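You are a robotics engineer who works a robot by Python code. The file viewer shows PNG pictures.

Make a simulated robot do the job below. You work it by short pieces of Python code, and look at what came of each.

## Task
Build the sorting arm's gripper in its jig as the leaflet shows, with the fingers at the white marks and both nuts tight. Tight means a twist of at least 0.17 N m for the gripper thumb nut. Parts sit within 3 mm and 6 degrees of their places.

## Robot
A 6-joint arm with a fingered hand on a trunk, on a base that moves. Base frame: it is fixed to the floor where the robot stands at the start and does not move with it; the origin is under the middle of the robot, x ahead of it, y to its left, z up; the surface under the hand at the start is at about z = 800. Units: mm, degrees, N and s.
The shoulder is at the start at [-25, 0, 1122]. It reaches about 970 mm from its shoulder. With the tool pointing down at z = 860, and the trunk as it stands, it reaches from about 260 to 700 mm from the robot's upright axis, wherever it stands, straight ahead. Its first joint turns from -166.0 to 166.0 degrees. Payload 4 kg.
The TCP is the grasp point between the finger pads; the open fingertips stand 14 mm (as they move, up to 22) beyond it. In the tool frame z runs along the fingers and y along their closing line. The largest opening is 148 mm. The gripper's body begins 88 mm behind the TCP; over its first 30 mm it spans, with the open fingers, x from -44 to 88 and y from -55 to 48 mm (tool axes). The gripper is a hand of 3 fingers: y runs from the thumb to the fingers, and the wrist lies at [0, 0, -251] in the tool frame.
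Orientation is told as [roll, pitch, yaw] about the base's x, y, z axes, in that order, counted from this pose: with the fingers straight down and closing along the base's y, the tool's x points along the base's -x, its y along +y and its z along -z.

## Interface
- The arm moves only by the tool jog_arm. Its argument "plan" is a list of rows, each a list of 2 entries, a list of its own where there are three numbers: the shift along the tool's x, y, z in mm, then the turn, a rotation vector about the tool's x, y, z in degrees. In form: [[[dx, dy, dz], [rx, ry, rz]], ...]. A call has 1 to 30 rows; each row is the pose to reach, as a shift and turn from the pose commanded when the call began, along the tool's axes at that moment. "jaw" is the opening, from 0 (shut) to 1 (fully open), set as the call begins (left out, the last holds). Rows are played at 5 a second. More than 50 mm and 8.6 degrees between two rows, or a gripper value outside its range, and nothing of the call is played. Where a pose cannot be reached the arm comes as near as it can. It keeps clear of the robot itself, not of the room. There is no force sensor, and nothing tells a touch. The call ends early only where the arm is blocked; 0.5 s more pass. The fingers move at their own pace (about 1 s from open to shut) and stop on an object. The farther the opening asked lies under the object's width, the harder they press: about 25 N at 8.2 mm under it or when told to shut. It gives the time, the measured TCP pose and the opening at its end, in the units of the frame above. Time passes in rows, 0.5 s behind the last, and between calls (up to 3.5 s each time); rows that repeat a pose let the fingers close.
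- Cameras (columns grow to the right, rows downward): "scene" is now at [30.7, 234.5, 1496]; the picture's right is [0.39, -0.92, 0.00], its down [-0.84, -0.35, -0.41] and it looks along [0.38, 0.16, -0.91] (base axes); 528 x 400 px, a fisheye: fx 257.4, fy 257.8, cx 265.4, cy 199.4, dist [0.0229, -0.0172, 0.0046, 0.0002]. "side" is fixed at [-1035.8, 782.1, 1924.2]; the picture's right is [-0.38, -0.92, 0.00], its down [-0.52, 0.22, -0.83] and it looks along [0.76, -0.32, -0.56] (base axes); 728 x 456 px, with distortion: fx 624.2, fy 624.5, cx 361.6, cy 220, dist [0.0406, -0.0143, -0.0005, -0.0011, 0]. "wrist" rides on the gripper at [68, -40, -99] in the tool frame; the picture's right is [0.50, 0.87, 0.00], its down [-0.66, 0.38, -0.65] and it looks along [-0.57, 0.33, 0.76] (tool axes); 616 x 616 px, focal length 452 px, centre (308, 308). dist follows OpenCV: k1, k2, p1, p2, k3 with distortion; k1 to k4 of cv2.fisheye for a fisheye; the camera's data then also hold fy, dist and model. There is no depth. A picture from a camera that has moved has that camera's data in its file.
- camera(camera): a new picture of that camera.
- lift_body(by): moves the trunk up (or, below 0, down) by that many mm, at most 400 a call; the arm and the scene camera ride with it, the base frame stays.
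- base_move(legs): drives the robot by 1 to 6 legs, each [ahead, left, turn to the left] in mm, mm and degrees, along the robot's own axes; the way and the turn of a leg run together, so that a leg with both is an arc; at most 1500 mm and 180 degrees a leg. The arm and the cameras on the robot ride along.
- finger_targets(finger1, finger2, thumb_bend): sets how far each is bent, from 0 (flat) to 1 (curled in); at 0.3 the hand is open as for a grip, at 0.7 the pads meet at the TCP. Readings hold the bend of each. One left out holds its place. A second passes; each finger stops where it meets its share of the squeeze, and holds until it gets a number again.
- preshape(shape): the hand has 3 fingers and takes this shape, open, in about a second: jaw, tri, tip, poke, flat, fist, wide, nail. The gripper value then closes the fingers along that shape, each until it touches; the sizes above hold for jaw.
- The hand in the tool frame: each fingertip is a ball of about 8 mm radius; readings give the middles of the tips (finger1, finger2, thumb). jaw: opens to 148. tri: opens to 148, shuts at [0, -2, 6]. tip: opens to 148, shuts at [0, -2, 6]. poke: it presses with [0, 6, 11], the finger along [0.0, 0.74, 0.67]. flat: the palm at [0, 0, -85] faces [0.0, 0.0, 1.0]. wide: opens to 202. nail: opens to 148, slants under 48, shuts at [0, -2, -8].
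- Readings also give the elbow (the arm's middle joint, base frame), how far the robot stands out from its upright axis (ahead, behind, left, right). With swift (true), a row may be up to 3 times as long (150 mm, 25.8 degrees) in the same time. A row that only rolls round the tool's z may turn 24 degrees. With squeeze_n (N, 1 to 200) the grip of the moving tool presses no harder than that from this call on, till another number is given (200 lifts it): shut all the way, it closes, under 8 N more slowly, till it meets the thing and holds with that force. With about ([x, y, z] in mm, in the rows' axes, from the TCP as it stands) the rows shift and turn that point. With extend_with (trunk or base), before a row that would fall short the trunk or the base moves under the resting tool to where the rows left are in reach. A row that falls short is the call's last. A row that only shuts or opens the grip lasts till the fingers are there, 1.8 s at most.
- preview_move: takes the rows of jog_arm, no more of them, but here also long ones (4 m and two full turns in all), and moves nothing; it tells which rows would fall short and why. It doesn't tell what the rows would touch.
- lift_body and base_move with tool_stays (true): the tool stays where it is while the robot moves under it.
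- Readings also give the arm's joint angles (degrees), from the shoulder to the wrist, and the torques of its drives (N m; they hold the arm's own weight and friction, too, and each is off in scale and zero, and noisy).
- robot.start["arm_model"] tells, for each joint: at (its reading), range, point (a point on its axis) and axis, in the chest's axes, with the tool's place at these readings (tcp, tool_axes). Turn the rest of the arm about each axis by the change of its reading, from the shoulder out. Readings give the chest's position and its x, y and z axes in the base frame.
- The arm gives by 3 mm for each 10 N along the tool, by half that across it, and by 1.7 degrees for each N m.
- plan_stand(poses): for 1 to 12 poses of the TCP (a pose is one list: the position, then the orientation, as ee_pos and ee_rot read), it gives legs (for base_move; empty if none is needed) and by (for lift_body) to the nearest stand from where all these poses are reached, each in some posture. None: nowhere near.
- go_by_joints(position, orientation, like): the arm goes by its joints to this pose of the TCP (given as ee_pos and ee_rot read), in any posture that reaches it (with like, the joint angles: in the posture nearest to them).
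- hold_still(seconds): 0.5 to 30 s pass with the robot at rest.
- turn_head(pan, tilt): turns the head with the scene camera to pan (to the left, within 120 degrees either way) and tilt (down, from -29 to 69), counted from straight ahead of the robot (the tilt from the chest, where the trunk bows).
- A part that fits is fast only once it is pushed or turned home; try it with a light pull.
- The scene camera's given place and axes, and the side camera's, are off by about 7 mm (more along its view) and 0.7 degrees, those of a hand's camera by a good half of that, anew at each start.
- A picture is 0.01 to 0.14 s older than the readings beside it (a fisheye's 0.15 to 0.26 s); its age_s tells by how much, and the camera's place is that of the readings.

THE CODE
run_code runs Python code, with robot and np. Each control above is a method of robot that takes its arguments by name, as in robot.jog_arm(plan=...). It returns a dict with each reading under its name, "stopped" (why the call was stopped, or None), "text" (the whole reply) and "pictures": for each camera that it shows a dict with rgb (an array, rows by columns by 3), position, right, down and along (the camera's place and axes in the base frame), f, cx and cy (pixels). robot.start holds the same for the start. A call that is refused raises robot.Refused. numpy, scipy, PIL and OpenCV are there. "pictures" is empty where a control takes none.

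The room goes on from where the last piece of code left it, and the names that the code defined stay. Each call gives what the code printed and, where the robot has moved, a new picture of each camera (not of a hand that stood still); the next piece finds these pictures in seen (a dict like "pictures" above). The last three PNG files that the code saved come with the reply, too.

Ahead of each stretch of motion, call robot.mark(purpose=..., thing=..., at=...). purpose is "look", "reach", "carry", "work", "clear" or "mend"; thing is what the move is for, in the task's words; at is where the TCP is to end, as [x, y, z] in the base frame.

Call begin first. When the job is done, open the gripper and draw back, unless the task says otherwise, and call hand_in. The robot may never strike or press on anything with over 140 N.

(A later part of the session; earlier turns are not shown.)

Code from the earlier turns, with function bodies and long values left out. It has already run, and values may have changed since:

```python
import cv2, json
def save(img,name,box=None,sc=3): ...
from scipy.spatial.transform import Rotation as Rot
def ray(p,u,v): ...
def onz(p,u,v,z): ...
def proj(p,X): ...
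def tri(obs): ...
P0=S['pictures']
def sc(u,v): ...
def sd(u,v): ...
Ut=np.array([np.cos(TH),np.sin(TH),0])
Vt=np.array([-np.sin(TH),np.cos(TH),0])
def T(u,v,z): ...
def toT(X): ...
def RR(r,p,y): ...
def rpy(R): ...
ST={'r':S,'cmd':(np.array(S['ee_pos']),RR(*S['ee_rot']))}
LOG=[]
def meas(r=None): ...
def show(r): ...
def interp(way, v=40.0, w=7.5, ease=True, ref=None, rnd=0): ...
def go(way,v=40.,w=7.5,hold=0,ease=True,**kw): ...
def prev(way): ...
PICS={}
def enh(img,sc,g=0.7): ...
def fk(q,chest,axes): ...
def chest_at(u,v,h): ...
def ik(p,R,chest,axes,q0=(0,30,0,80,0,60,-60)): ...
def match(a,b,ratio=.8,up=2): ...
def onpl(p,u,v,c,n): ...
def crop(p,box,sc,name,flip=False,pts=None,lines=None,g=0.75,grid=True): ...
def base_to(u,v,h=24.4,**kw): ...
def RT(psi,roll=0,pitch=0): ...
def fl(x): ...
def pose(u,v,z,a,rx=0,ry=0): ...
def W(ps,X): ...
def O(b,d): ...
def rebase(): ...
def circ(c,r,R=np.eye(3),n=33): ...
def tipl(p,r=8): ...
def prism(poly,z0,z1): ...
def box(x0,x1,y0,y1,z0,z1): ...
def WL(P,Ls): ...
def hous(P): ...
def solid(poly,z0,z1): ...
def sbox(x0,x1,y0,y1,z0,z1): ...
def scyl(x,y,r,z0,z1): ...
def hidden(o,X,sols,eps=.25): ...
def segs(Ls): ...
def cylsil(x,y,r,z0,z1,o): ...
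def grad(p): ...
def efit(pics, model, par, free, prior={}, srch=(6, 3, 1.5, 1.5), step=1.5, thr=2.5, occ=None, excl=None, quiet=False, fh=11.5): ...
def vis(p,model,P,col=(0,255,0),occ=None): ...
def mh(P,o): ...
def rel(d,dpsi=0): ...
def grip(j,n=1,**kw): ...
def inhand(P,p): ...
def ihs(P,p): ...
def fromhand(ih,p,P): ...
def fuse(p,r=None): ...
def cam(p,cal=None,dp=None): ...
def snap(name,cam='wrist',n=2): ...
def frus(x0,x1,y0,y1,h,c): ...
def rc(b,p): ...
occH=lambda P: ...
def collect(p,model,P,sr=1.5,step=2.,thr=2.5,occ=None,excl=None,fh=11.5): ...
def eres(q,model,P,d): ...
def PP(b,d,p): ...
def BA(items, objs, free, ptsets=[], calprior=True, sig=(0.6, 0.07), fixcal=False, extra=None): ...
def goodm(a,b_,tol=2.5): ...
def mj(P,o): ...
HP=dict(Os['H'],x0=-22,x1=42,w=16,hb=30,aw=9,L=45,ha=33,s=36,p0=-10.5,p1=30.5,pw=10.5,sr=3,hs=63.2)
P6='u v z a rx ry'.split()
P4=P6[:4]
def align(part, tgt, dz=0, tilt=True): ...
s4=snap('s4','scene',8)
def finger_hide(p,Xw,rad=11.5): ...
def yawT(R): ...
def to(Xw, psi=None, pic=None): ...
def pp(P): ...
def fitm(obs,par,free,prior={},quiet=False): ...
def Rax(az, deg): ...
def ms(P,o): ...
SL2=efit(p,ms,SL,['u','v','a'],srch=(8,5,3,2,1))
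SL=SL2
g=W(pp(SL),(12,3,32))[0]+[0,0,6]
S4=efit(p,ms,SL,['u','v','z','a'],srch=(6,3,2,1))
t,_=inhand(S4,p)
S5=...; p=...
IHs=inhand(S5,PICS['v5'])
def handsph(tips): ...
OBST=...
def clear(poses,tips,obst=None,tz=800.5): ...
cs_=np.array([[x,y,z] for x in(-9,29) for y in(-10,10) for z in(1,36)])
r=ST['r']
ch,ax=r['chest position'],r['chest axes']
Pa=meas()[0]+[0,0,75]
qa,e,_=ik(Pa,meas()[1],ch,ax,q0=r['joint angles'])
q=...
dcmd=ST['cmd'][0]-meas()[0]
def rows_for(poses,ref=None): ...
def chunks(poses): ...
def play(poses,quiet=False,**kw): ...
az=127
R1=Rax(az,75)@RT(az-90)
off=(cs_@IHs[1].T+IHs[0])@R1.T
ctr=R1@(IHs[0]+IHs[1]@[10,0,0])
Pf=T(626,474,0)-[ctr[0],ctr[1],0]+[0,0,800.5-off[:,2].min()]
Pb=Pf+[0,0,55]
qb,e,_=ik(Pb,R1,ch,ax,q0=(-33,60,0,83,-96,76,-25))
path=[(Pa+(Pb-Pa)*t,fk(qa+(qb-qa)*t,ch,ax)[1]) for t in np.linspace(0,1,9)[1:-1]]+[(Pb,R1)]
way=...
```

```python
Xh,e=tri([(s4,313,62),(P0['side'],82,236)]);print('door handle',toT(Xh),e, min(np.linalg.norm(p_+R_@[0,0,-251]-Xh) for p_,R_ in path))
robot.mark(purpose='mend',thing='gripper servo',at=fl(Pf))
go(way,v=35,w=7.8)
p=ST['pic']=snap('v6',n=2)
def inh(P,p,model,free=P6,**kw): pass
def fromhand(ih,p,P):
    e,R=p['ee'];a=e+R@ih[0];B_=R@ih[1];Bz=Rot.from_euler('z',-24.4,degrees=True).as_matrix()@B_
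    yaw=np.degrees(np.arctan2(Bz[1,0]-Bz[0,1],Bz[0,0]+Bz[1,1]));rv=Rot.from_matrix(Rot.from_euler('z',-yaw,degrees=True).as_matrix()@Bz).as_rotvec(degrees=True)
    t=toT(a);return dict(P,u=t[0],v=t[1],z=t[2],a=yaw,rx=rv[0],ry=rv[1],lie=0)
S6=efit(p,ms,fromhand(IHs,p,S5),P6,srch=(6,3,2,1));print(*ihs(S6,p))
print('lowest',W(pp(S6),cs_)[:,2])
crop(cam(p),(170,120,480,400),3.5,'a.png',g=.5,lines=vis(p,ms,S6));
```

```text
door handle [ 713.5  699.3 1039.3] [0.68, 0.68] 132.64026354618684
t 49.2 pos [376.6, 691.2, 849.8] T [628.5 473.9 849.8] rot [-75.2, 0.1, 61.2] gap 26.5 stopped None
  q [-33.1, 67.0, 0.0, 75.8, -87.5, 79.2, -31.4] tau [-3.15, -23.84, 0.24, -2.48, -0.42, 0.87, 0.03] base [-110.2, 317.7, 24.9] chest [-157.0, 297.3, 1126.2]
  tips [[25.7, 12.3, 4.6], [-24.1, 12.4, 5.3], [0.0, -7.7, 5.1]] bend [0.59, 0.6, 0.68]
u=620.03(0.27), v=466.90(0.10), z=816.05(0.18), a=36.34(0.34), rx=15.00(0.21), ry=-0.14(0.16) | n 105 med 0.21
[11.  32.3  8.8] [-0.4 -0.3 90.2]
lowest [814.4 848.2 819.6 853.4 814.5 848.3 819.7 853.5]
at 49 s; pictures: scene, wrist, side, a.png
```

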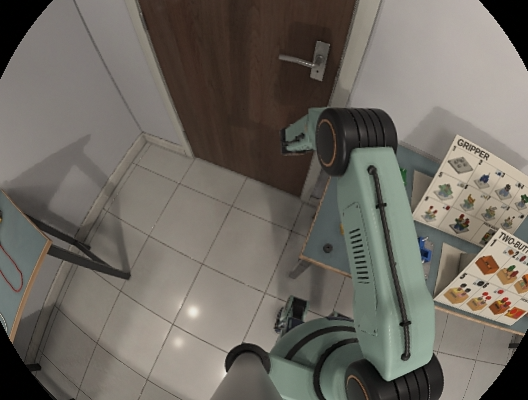

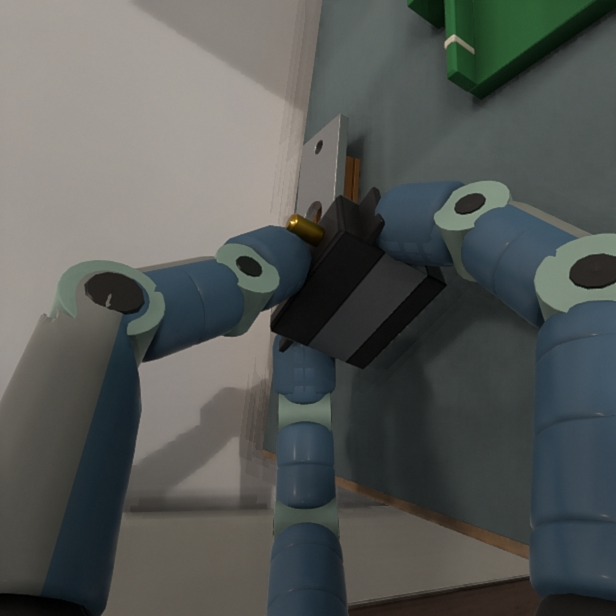

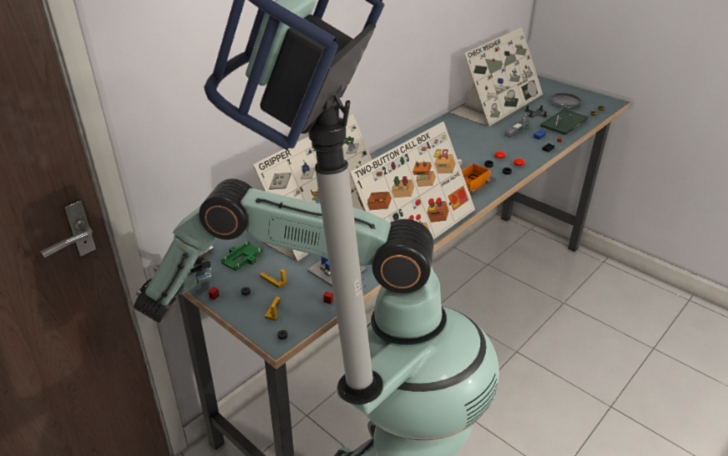

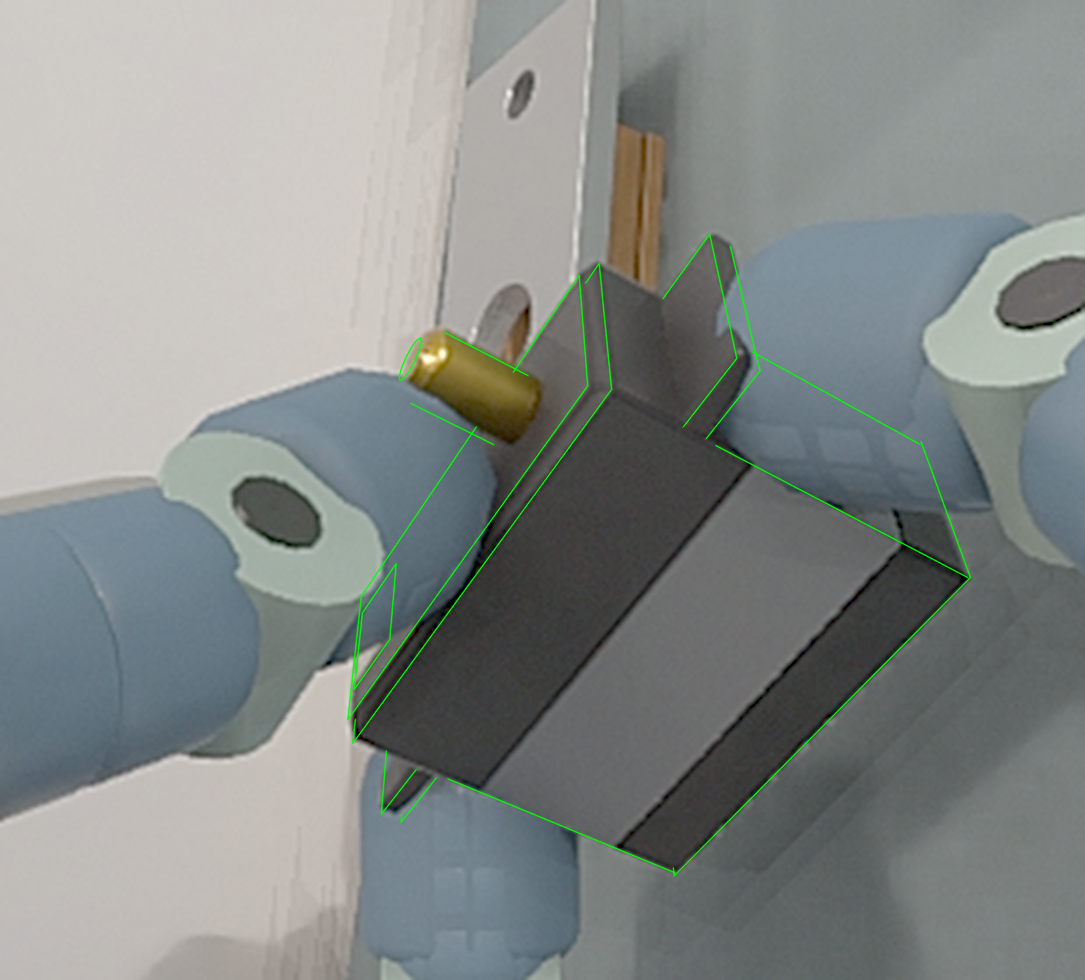

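```python
pc,Rc=ST['cmd'];D=Rax(az,2);piv=W(pp(S6),(10,-10,1))[0];e=PICS['v6']['ee'][0]
tgt=(pc+(piv+D@(e-piv)-e)+[0,0,-14.5],D@Rc)
go([tgt],v=5)
p=ST['pic']=snap('v7',n=2)
S7=efit(p,ms,fromhand(inhand(S6,PICS['v6']),p,S5),P6,srch=(4,3,2,1));print(*ihs(S7,p))
print('lowest',W(pp(S7),cs_)[:,2],toT(ST['cmd'][0]))
crop(cam(p),(230,150,520,440),3.5,'a.png',g=.6);
```

```text
t 50.3 pos [374.0, 692.5, 835.4] T [626.7 476.1 835.4] rot [-77.0, 0.0, 61.0] gap 26.5 stopped None
  q [-33.4, 70.1, 0.0, 73.3, -88.2, 80.9, -30.7] tau [-3.04, -22.99, 0.45, -2.4, -0.27, 0.81, -0.03] base [-110.2, 317.7, 24.9] chest [-157.1, 297.5, 1126.2]
  tips [[26.0, 12.0, 4.8], [-24.1, 12.4, 5.3], [0.3, -8.9, 5.2]] bend [0.59, 0.6, 0.68]
u=615.61(0.28), v=469.19(0.10), z=804.09(0.17), a=33.82(0.33), rx=13.15(0.22), ry=1.18(0.18) | n 118 med 0.31
[13.1 30.8  5.9] [-2.9  0.5 90.2]
lowest [803.  837.1 807.5 841.6 802.2 836.3 806.7 840.8] [625.6 475.5 834.9]
at 50 s; pictures: scene, wrist, side, a.png
```

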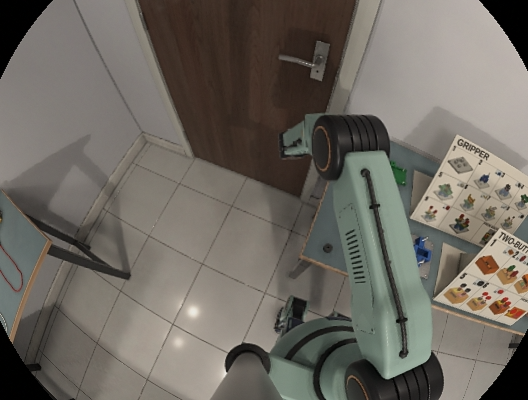

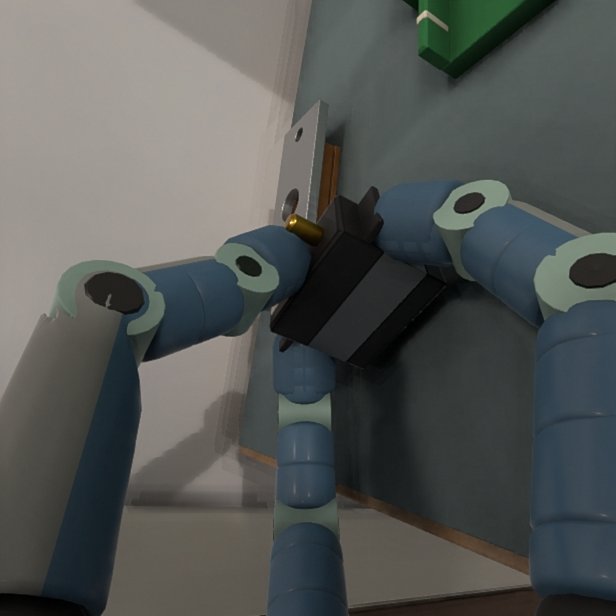

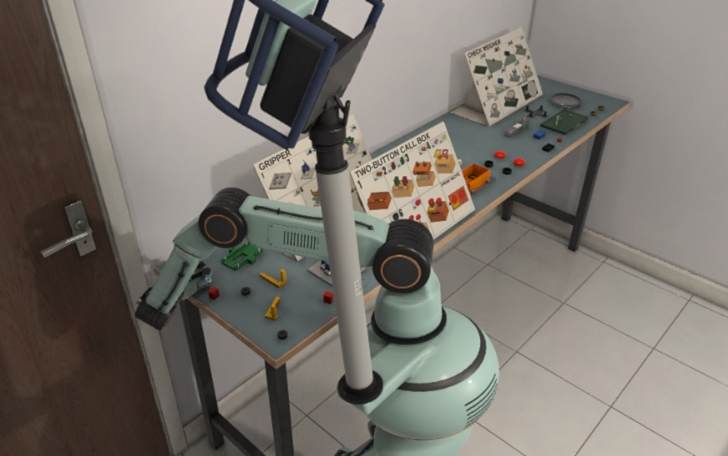

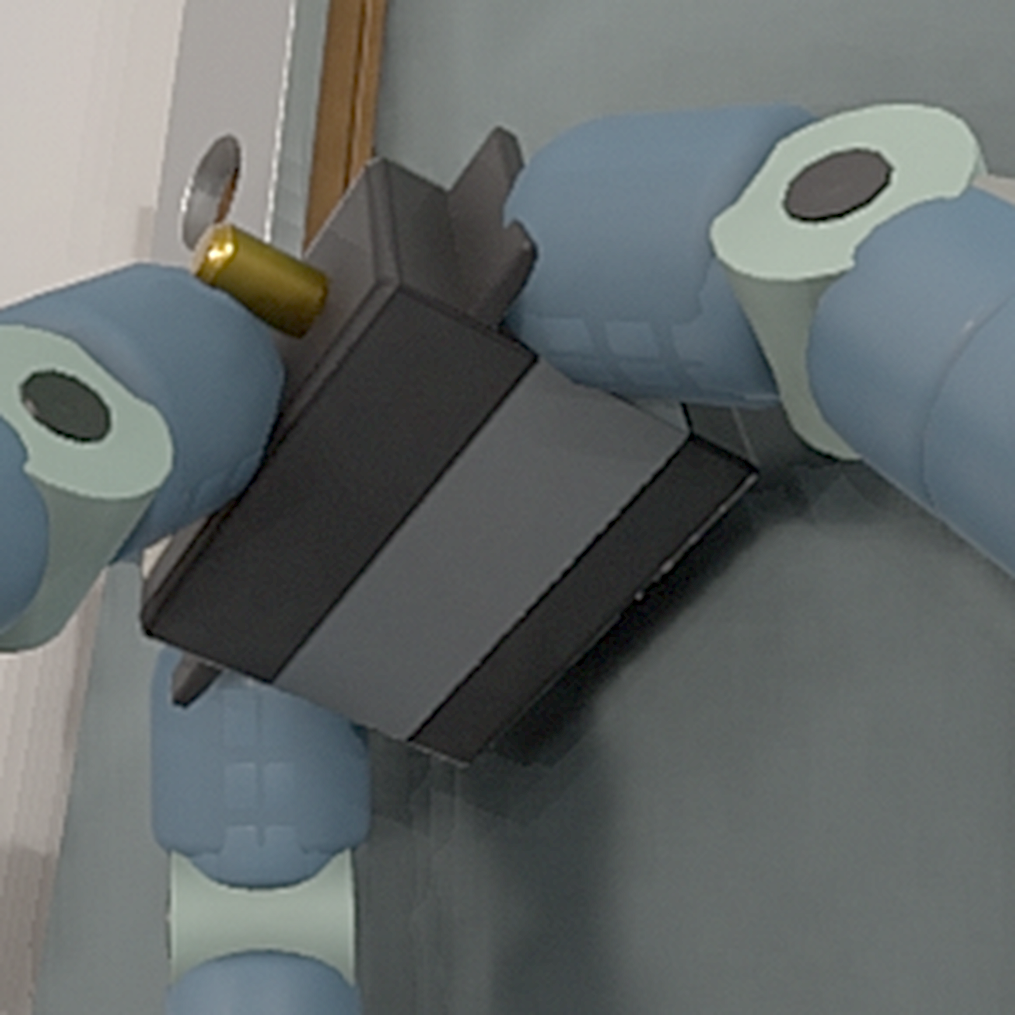

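```python
go([rel((0,0,-2))],v=3,ease=False)
p=ST['pic']=snap('v8',n=2)
a_=PICS['v7']['rgb'].astype(int);b_=p['rgb'].astype(int)
def shift(a,b,box):
    A=cv2.cvtColor(a['rgb'],cv2.COLOR_RGB2GRAY).astype(np.float32);B_=cv2.cvtColor(b['rgb'],cv2.COLOR_RGB2GRAY).astype(np.float32)
    x0,y0,x1,y1=box;m=12;r_=cv2.matchTemplate(B_[max(y0-m,0):y1+m,x0-m:x1+m],A[y0:y1,x0:x1],cv2.TM_CCOEFF_NORMED);_,mx,_,(i,j)=cv2.minMaxLoc(r_)
    def sub(v,k): return k+(.5*(v[k-1]-v[k+1])/(v[k-1]-2*v[k]+v[k+1]) if 0<k<len(v)-1 else 0)
    return round(float(sub(r_[j],i)-m),2),round(float(sub(r_[:,i],j)-min(m,y0)),2),round(mx,3)
print('deck',shift(PICS['v7'],p,(410,14,480,85)),'servo',shift(PICS['v7'],p,(300,240,420,340)))
```

```text
t 50.9 pos [374.0, 692.5, 835.0] T [626.7 476.1 835. ] rot [-77.0, 0.0, 61.0] gap 26.5 stopped None
  q [-33.4, 70.2, 0.0, 73.2, -88.3, 80.9, -30.7] tau [-3.03, -21.39, 0.32, -2.0, -0.02, 0.46, 0.02] base [-110.2, 317.7, 24.9] chest [-157.2, 297.2, 1126.2]
  tips [[26.0, 12.0, 4.8], [-24.1, 12.4, 5.3], [0.3, -8.9, 5.2]] bend [0.59, 0.6, 0.68]
deck (-0.74, -0.85, 0.993) servo (-1.3, -0.47, 0.992)
at 51 s; pictures: scene, wrist, side
```

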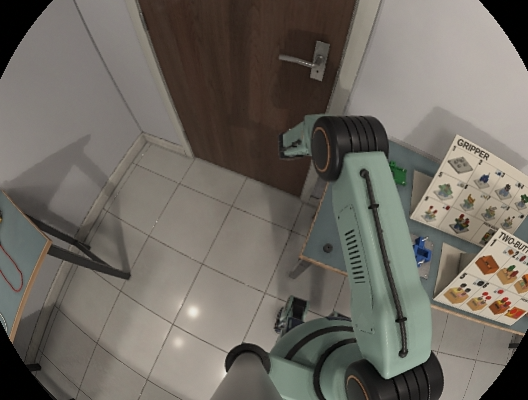

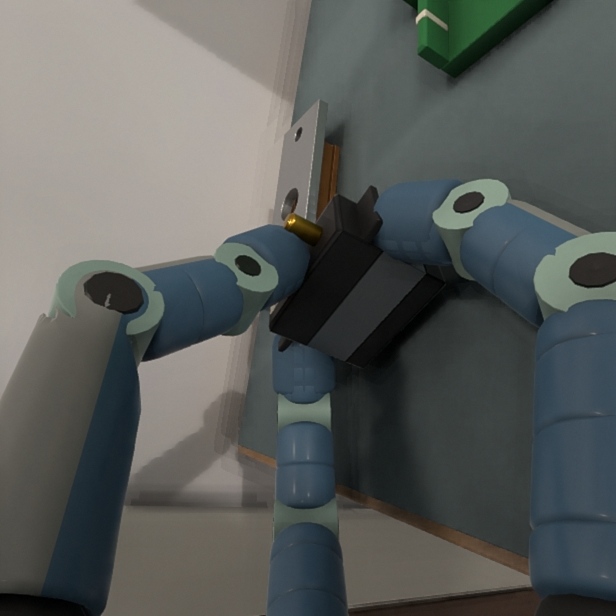

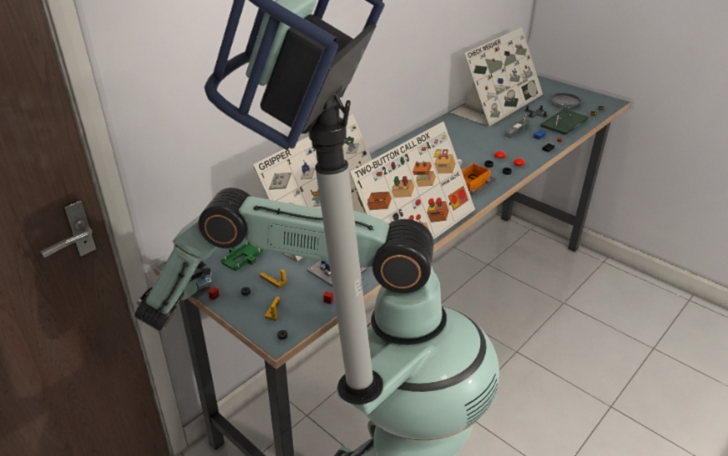

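```python
play([rel((0,0,1.5))]*2,jaw=0.45)
p=ST['pic']=snap('v9',n=2)
crop(cam(p),(170,120,480,420),3.5,'a.png',g=.6);
```

```text
t 51.8 pos [373.9, 692.5, 835.9] T [626.6 476.2 835.9] rot [-76.9, 0.0, 61.0] gap 63.4 stopped None
  q [-33.4, 70.0, 0.0, 73.4, -88.2, 80.8, -30.7] tau [-2.96, -23.64, 0.26, -2.46, -0.36, 0.87, 0.01] base [-110.2, 317.7, 24.9] chest [-157.1, 297.3, 1126.1]
  tips [[40.9, 21.7, 5.2], [-39.3, 20.7, 5.9], [0.3, -33.6, 5.9]] bend [0.5, 0.51, 0.56]
at 52 s; pictures: scene, wrist, side, a.png
```

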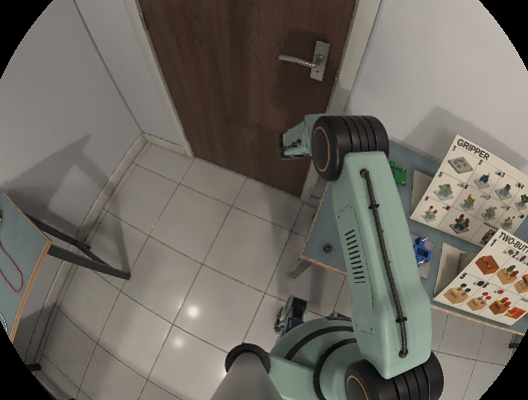

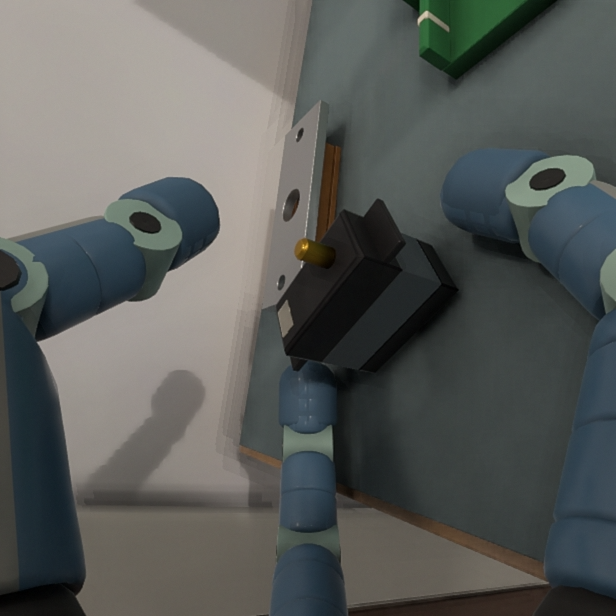

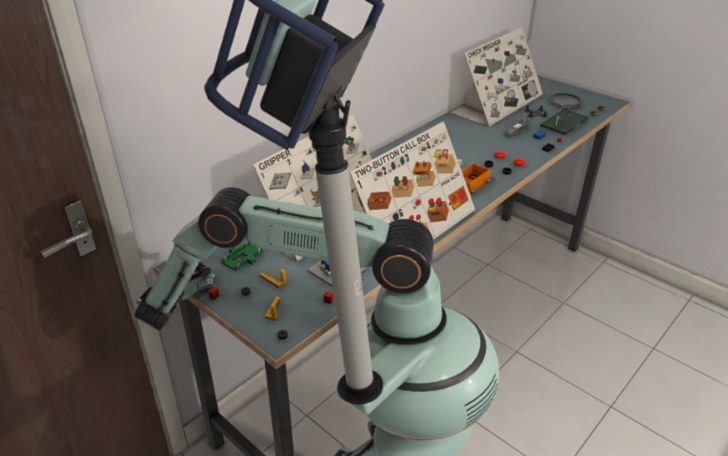

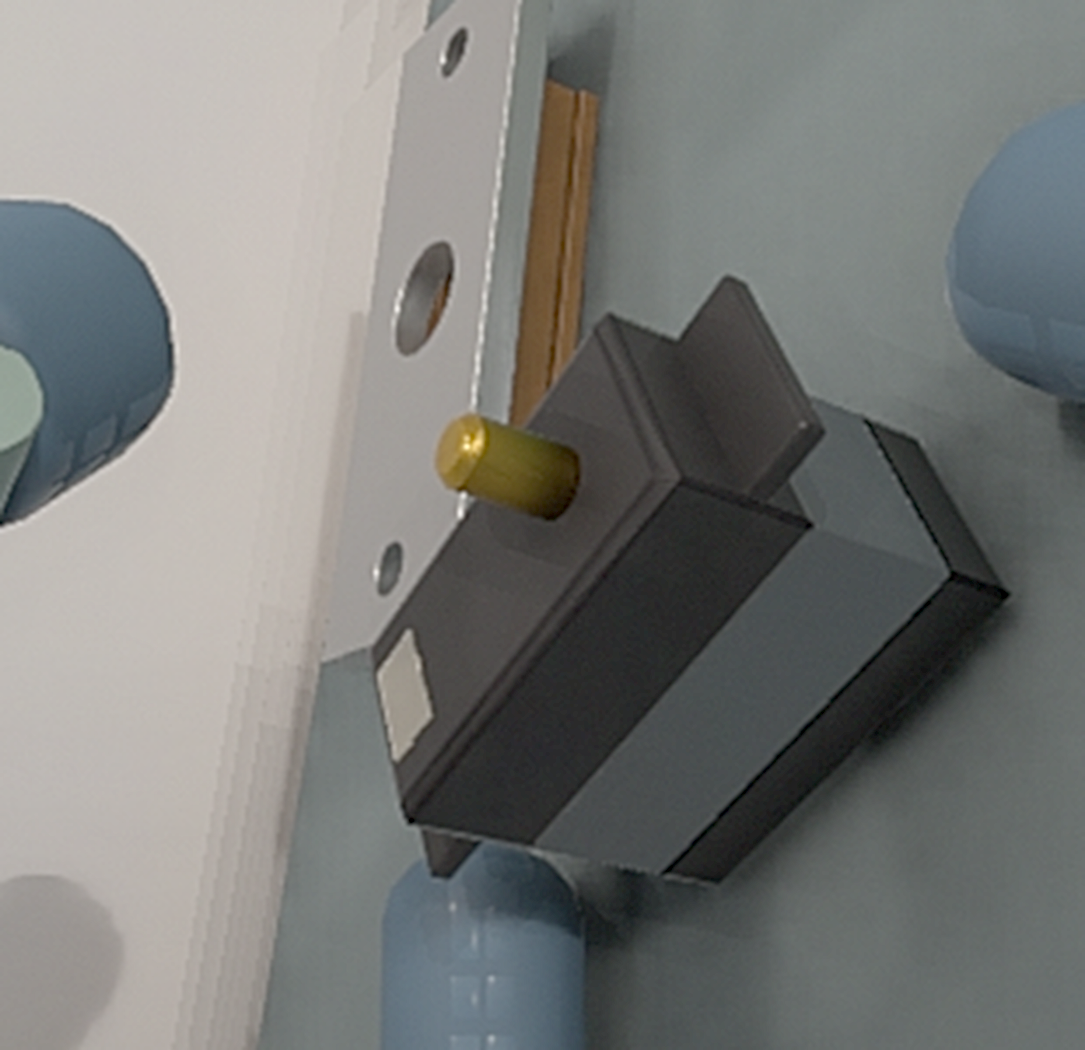

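```python
p=PICS['v9']
bv9=crop(cam(p),(170,120,480,420),3.5,'a.png',g=.6)
o9=PP(bv9,{'0,0,hs':(452,455),'x0,w,bz':(1008,595),'x1,w,bz':(719,882),'x0,-w,bz':(918,440),'x0,w,h-ch':(685,478),'x0,-w,h-ch':(612,314),'x1,w,h-ch':(413,823),'l0,-lw,h':(411,630),'l0,lw,h':(434,710),'l1,lw,h':(398,762),'l1,-lw,h':(378,680)},p)
SU=fitm(o9,dict(SL,lie=0,u=617,v=470,z=800.5,a=36,rx=0,ry=0),P4)
import os;os.remove('a.png')
r=ST['r'];ch,ax=r['chest position'],r['chest axes'];pc,Rc=ST['cmd'];dcmd=pc-meas()[0]
back=T(np.cos(np.radians(az)),np.sin(np.radians(az)),0)
Pa=pc+back*30+[0,0,28];g=W(pp(SU),(5,0,0))[0];g[2]=872;Rb=RT(SU['a']-90)
qa,_,_=ik(Pa,Rc,ch,ax,q0=r['joint angles']);qb,_,_=ik(g,Rb,ch,ax,q0=(-12,50,0,70,0,50,-25));print(qa,qb)
path=[(Pa+(g-Pa)*t+[0,0,45*np.sin(np.pi*min(1,t*1.1))**.7 if t<.9 else 12],fk(qa+(qb-qa)*t,ch,ax)[1]) for t in np.linspace(0,1,7)[1:-1]]+[(g,Rb)]
way=[(pc+back*10+[0,0,7],Rc,12),(Pa,Rc,20)]+path
ps_=interp(way,v=30,w=7.8);s_=toT(W(pp(SU),(10,0,0))[0])
clear(ps_[4:],[[39,22.5,6],[-39,22.5,6],[0,-45,6]],dict(OBST,servo=(s_[0],s_[1],28,846)));clear(ps_[:4],[[39,22.5,6],[-39,22.5,6],[0,-45,6]]);prev(way)
```

```text
u=619.94(0.51), v=467.98(0.20), z=799.10(0.39), a=36.45(0.45) rms 0.91 worst [(8, 2.2), (0, 1.6), (7, 1.5)]
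[-36.7  66.4   0.   77.  -85.9  82.7 -30.6] [-12.1  48.1   0.   71.5  -2.   52.8 -22.8]
{'table': (50.2, 0), 'wall': (50.8, 10), 'padA': (38.7, 0), 'deckL': (46.9, 14), 'coverL': (40.1, 14), 'servo': (14.8, 14)}
{'table': (3.3, 0), 'padA': (3.7, 1), 'deckL': (28.4, 0), 'coverL': (29.4, 0)}
every row is in reach
fingertips at the last pose, as now bent (base frame): [[349.0, 729.0, 868.0], [422.0, 687.0, 867.0], [356.0, 654.0, 868.0]]
at 52 s; pictures: scene, wrist, side
```

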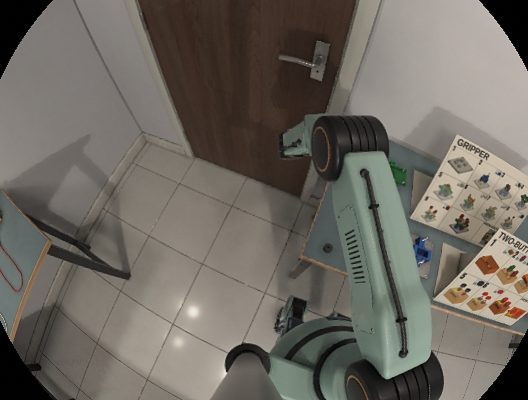

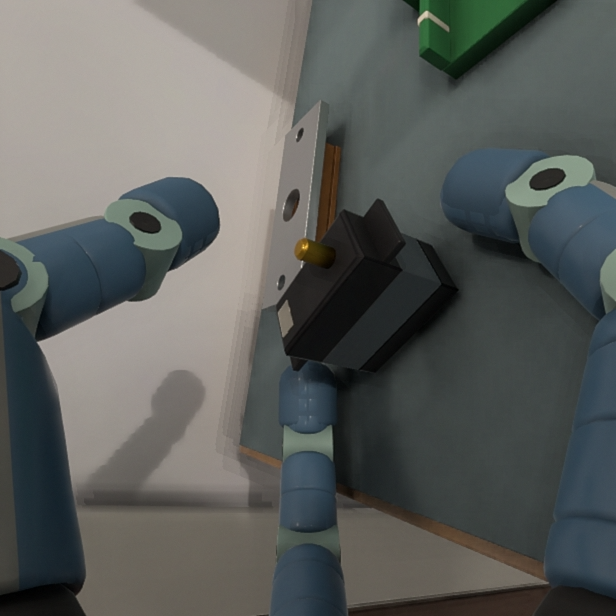

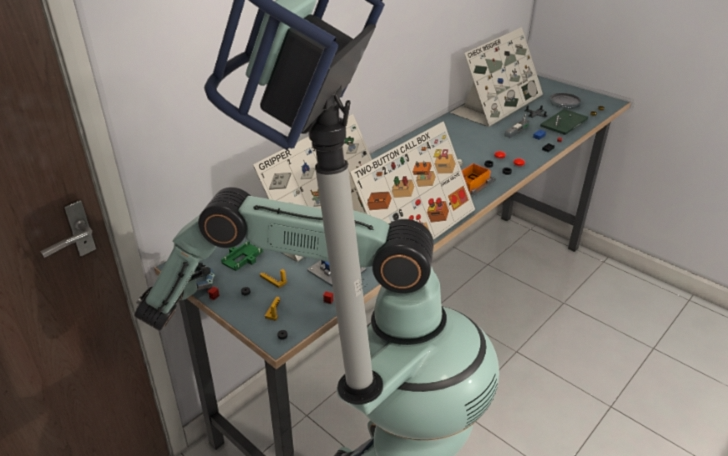

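```python
way=[(pc+back*8+[0,0,10],Rc,12),(pc+back*24+[0,0,34],Rc,20)]+path
ps_=interp(way,v=30,w=7.8);clear(ps_[:4],[[40,23,6],[-40,23,6],[0,-46,6]])
robot.mark(purpose='reach',thing='gripper servo',at=fl(g-[0,0,38]))
play(ps_,jaw=0.52)
p=ST['pic']=snap('v10',n=3)
SU2=efit(p,ms,dict(SU,z=800.3),['u','v','a'],srch=(12,8,5,3,2,1))
crop(cam(p),(170,80,450,360),4,'a.png',g=.5,lines=vis(p,ms,SU2));
```

```text
{'table': (4.1, 0), 'padA': (5.3, 0), 'deckL': (27.0, 0), 'coverL': (28.5, 0)}
t 56.0 pos [376.0, 688.1, 872.8] T [626.7 471.3 872.8] rot [-0.2, -0.2, -29.3] gap 76.8 stopped None
  q [-12.0, 48.7, 0.0, 70.0, -2.3, 53.7, -22.5] tau [-1.44, -23.36, 0.32, -3.97, 0.17, 0.22, -0.02] base [-110.2, 317.7, 24.9] chest [-157.0, 297.3, 1126.1]
  tips [[40.6, 23.0, 4.4], [-40.1, 23.3, 5.8], [-0.1, -45.9, 6.0]] bend [0.5, 0.49, 0.49]
u=618.39(0.03), v=468.40(0.03), a=36.41(0.11) | n 287 med 0.33
at 56 s; pictures: scene, wrist, side, a.png
```

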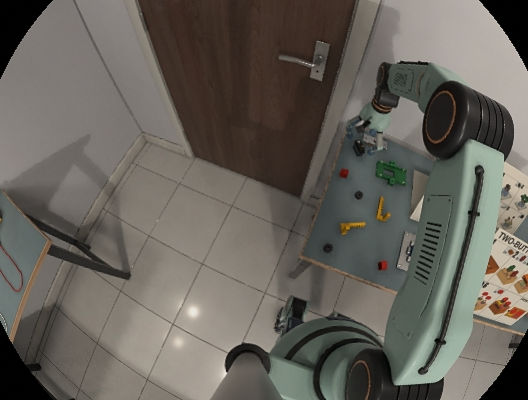

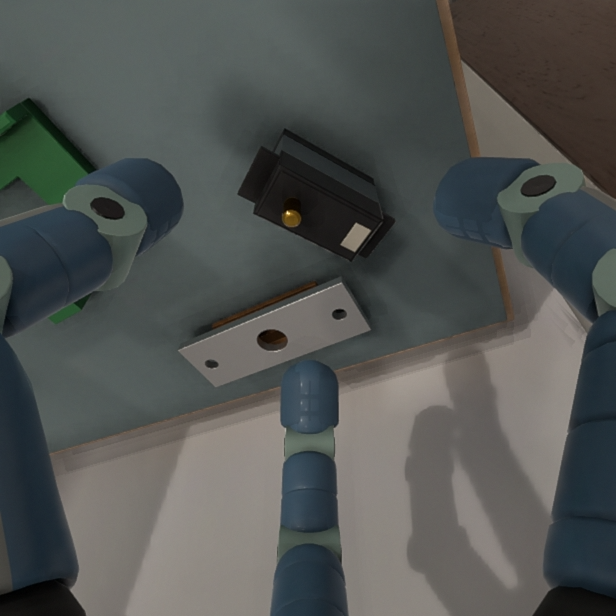

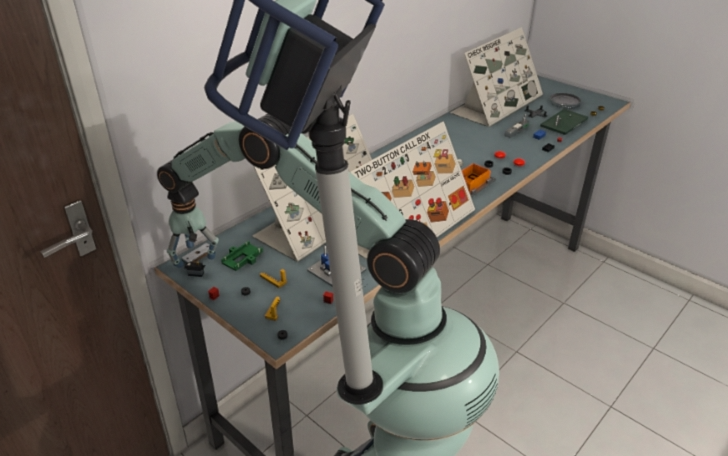

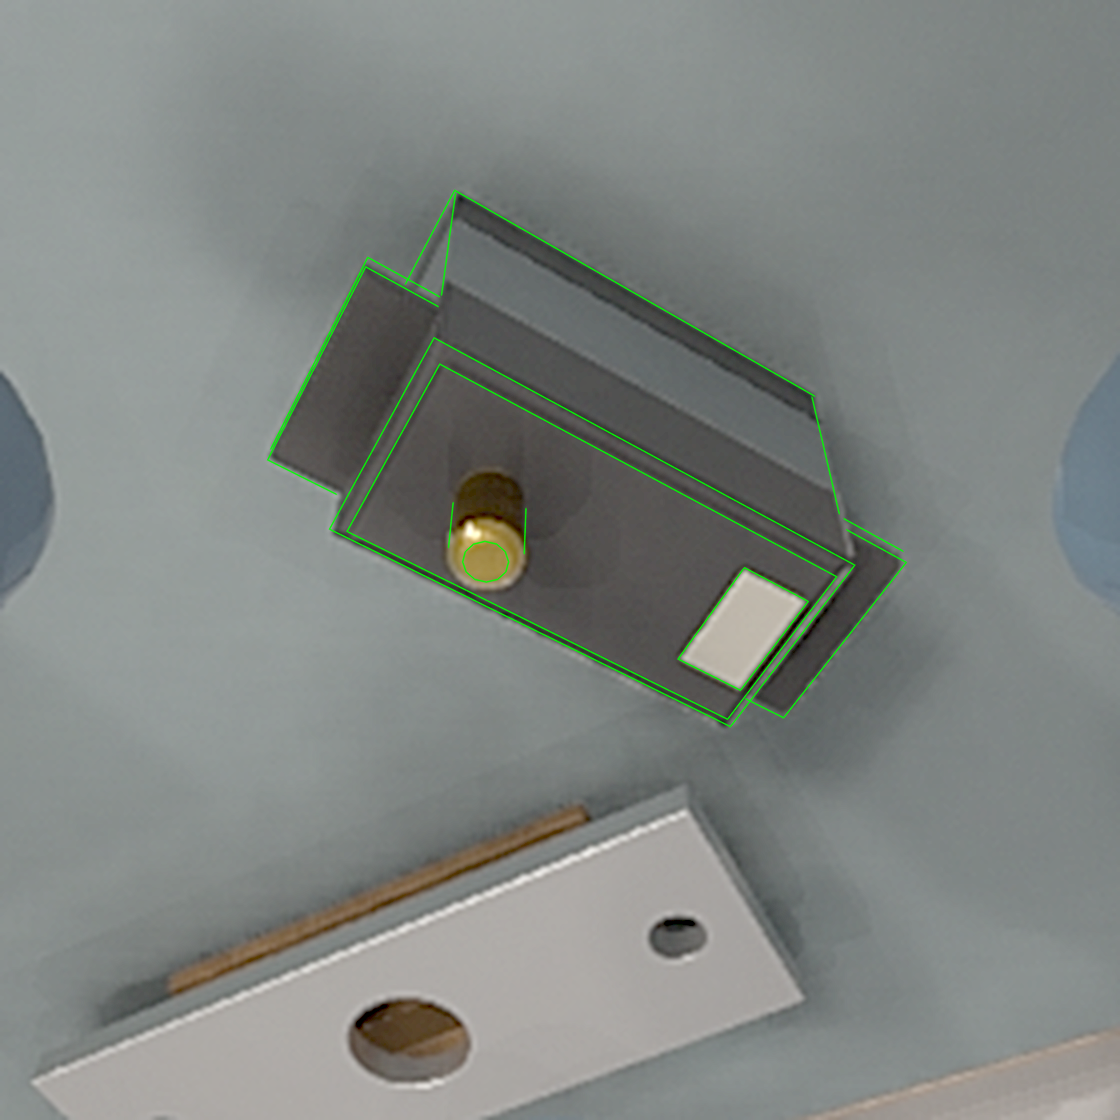

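```python
SU=SU2
g=W(pp(SU),(4,0,0))[0];g[2]=833.5
go([to(g,SU['a']-90)],v=14,jaw=0.44)
p=ST['pic']=snap('v11',n=3)
S11=efit(p,ms,SU,P4,srch=(8,5,3,2,1));print(*ihs(S11,p))
t,_=inhand(S11,p)
if abs(t[0])<2.5 and abs(t[1]+4)<3:
    grip(0.0,n=4,squeeze_n=15)
    p=ST['pic']=snap('v12',n=3)
    S12=efit(p,ms,S11,P6,srch=(8,6,3,2,1));print(*ihs(S12,p))
    crop(cam(p),(170,150,450,400),4,'a.png',g=.5,lines=vis(p,ms,S12));
```

```text
t 57.3 pos [369.1, 684.1, 831.6] T [618.7 470.5 831.6] rot [0.2, 0.2, -29.3] gap 65.8 stopped None
  q [-11.7, 51.3, 0.0, 72.3, -1.7, 48.6, -23.2] tau [-1.41, -23.3, 0.45, -3.66, 0.15, 0.21, -0.02] base [-110.2, 317.7, 24.9] chest [-157.0, 297.3, 1126.2]
  tips [[35.2, 19.5, 5.5], [-35.8, 20.4, 6.0], [0.8, -41.0, 6.7]] bend [0.53, 0.52, 0.52]
u=617.68(0.09), v=468.57(0.04), z=799.62(0.12), a=36.24(0.12) | n 277 med 0.36
[-0.6 -2.8 32.9] [89.9 -0.2 -0.3]
t 59.9 pos [369.0, 684.0, 831.4] T [618.6 470.5 831.4] rot [0.2, 0.2, -29.3] gap 28.4 stopped None
  q [-11.7, 51.3, 0.0, 72.3, -1.6, 48.6, -23.2] tau [-1.31, -23.33, 0.28, -3.92, 0.08, 0.23, 0.03] base [-110.2, 317.7, 24.9] chest [-157.0, 297.4, 1126.1]
  tips [[14.6, 8.0, 4.6], [-15.4, 6.8, 5.5], [-0.2, -22.3, 4.2]] bend [0.65, 0.66, 0.61]
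u=619.26(0.12), v=470.59(0.07), z=800.93(0.16), a=37.10(0.20), rx=-1.53(0.15), ry=-1.87(0.14) | n 140 med 0.32
[-0.1 -0.3 31.4] [90.8 -1.7  1.6]
at 60 s; pictures: scene, wrist, side, a.png
```

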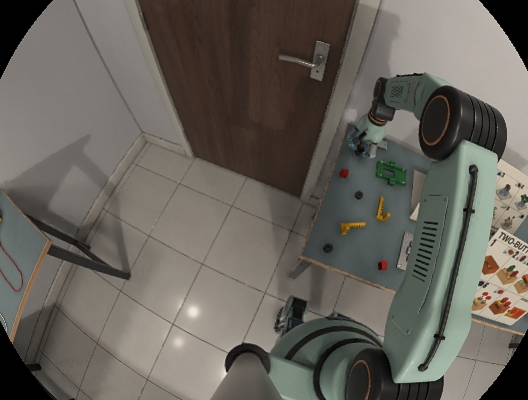

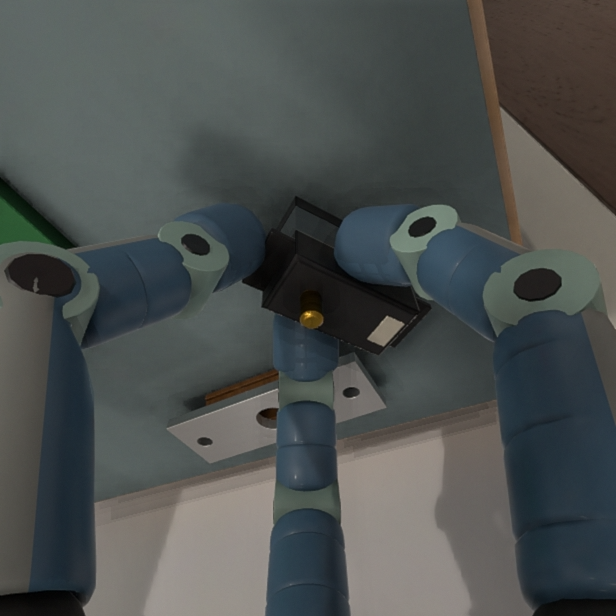

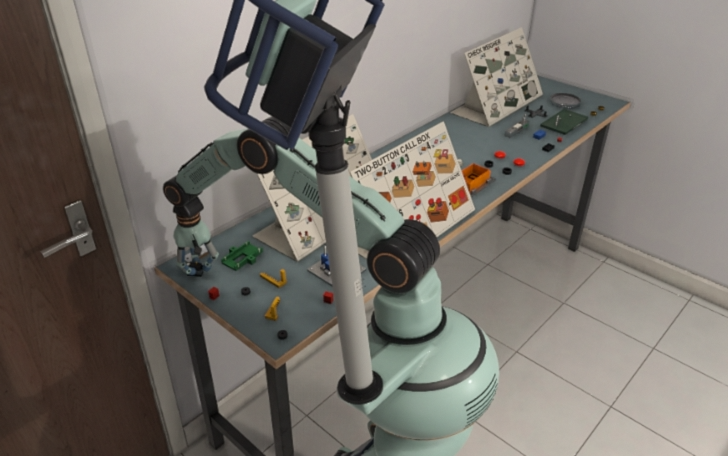

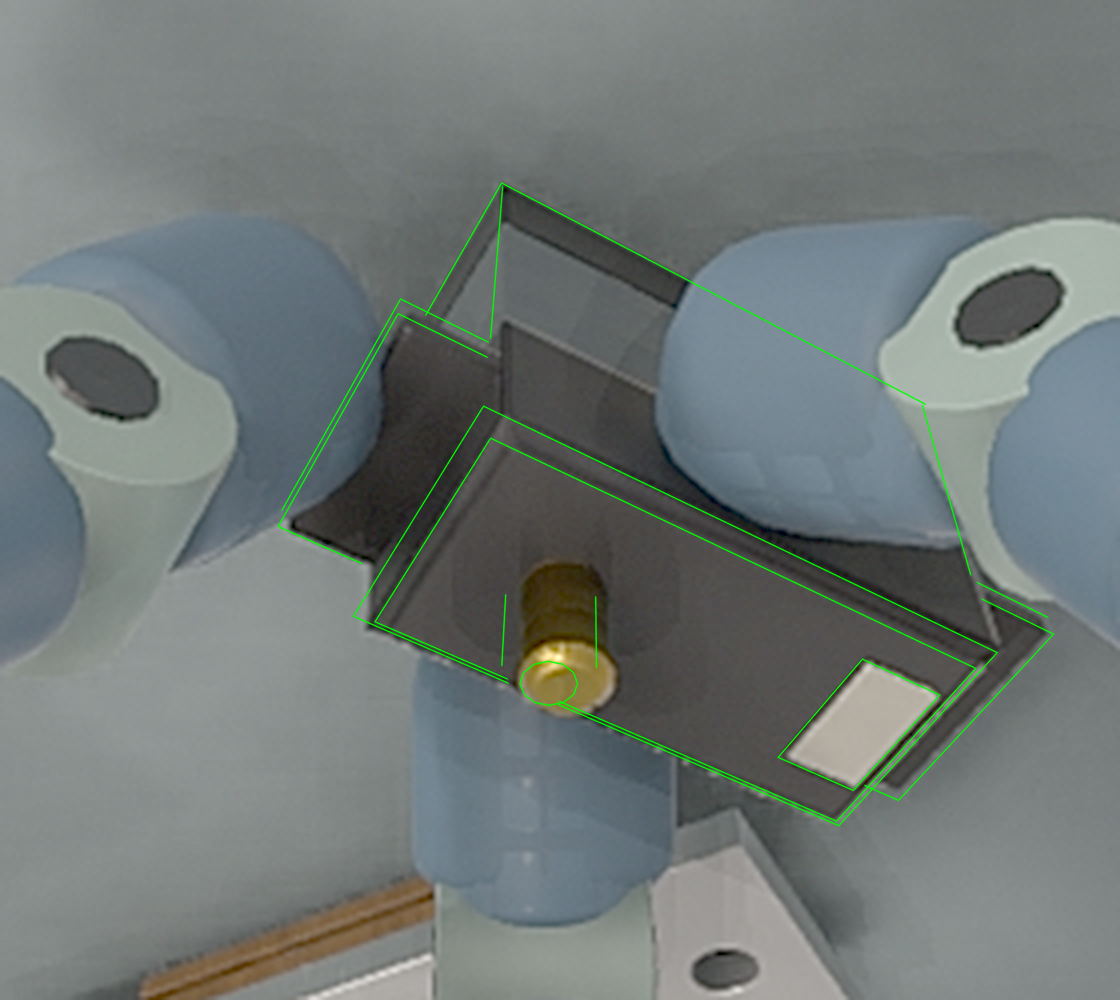

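```python
HS=dict(HP,u=354.9,v=203.5,z=807.0,a=-89.6,rx=0,ry=0)
robot.mark(purpose='carry',thing='gripper servo',at=fl(T(355,204,856)))
pc,Rc=ST['cmd'];dc=pc-meas()[0]
way=[(pc+[0,0,15],Rc,15),(T(590,455,905),RT(-70)),(T(400,265,920),RT(-160)),(T(355,204,900),RT(-179.6))]
ps_=interp(way,v=42,w=8.2);clear(ps_[3:],ST['r']['fingertips'])
play(ps_)
p=ST['pic']=snap('v13',n=4)
bv=crop(cam(p),(170,60,470,400),4,'a.png',g=.5);
```

```text
{'rackA': (53.8, 8), 'leafC': (47.0, 14)}
t 63.9 pos [239.8, 332.9, 901.9] T [355.9 204.1 901.9] rot [0.0, -0.1, -155.4] gap 27.7 stopped None
  q [21.9, 17.1, 0.0, 129.9, 6.7, 26.0, 62.5] tau [-0.26, -13.47, 0.42, -2.32, 0.11, 0.25, 0.02] base [-110.2, 317.7, 24.9] chest [-156.8, 297.3, 1126.2]
  tips [[14.6, 9.4, 5.4], [-14.9, 8.7, 4.2], [0.1, -21.1, 4.0]] bend [0.65, 0.65, 0.61]
at 64 s; pictures: scene, wrist, side, a.png
```

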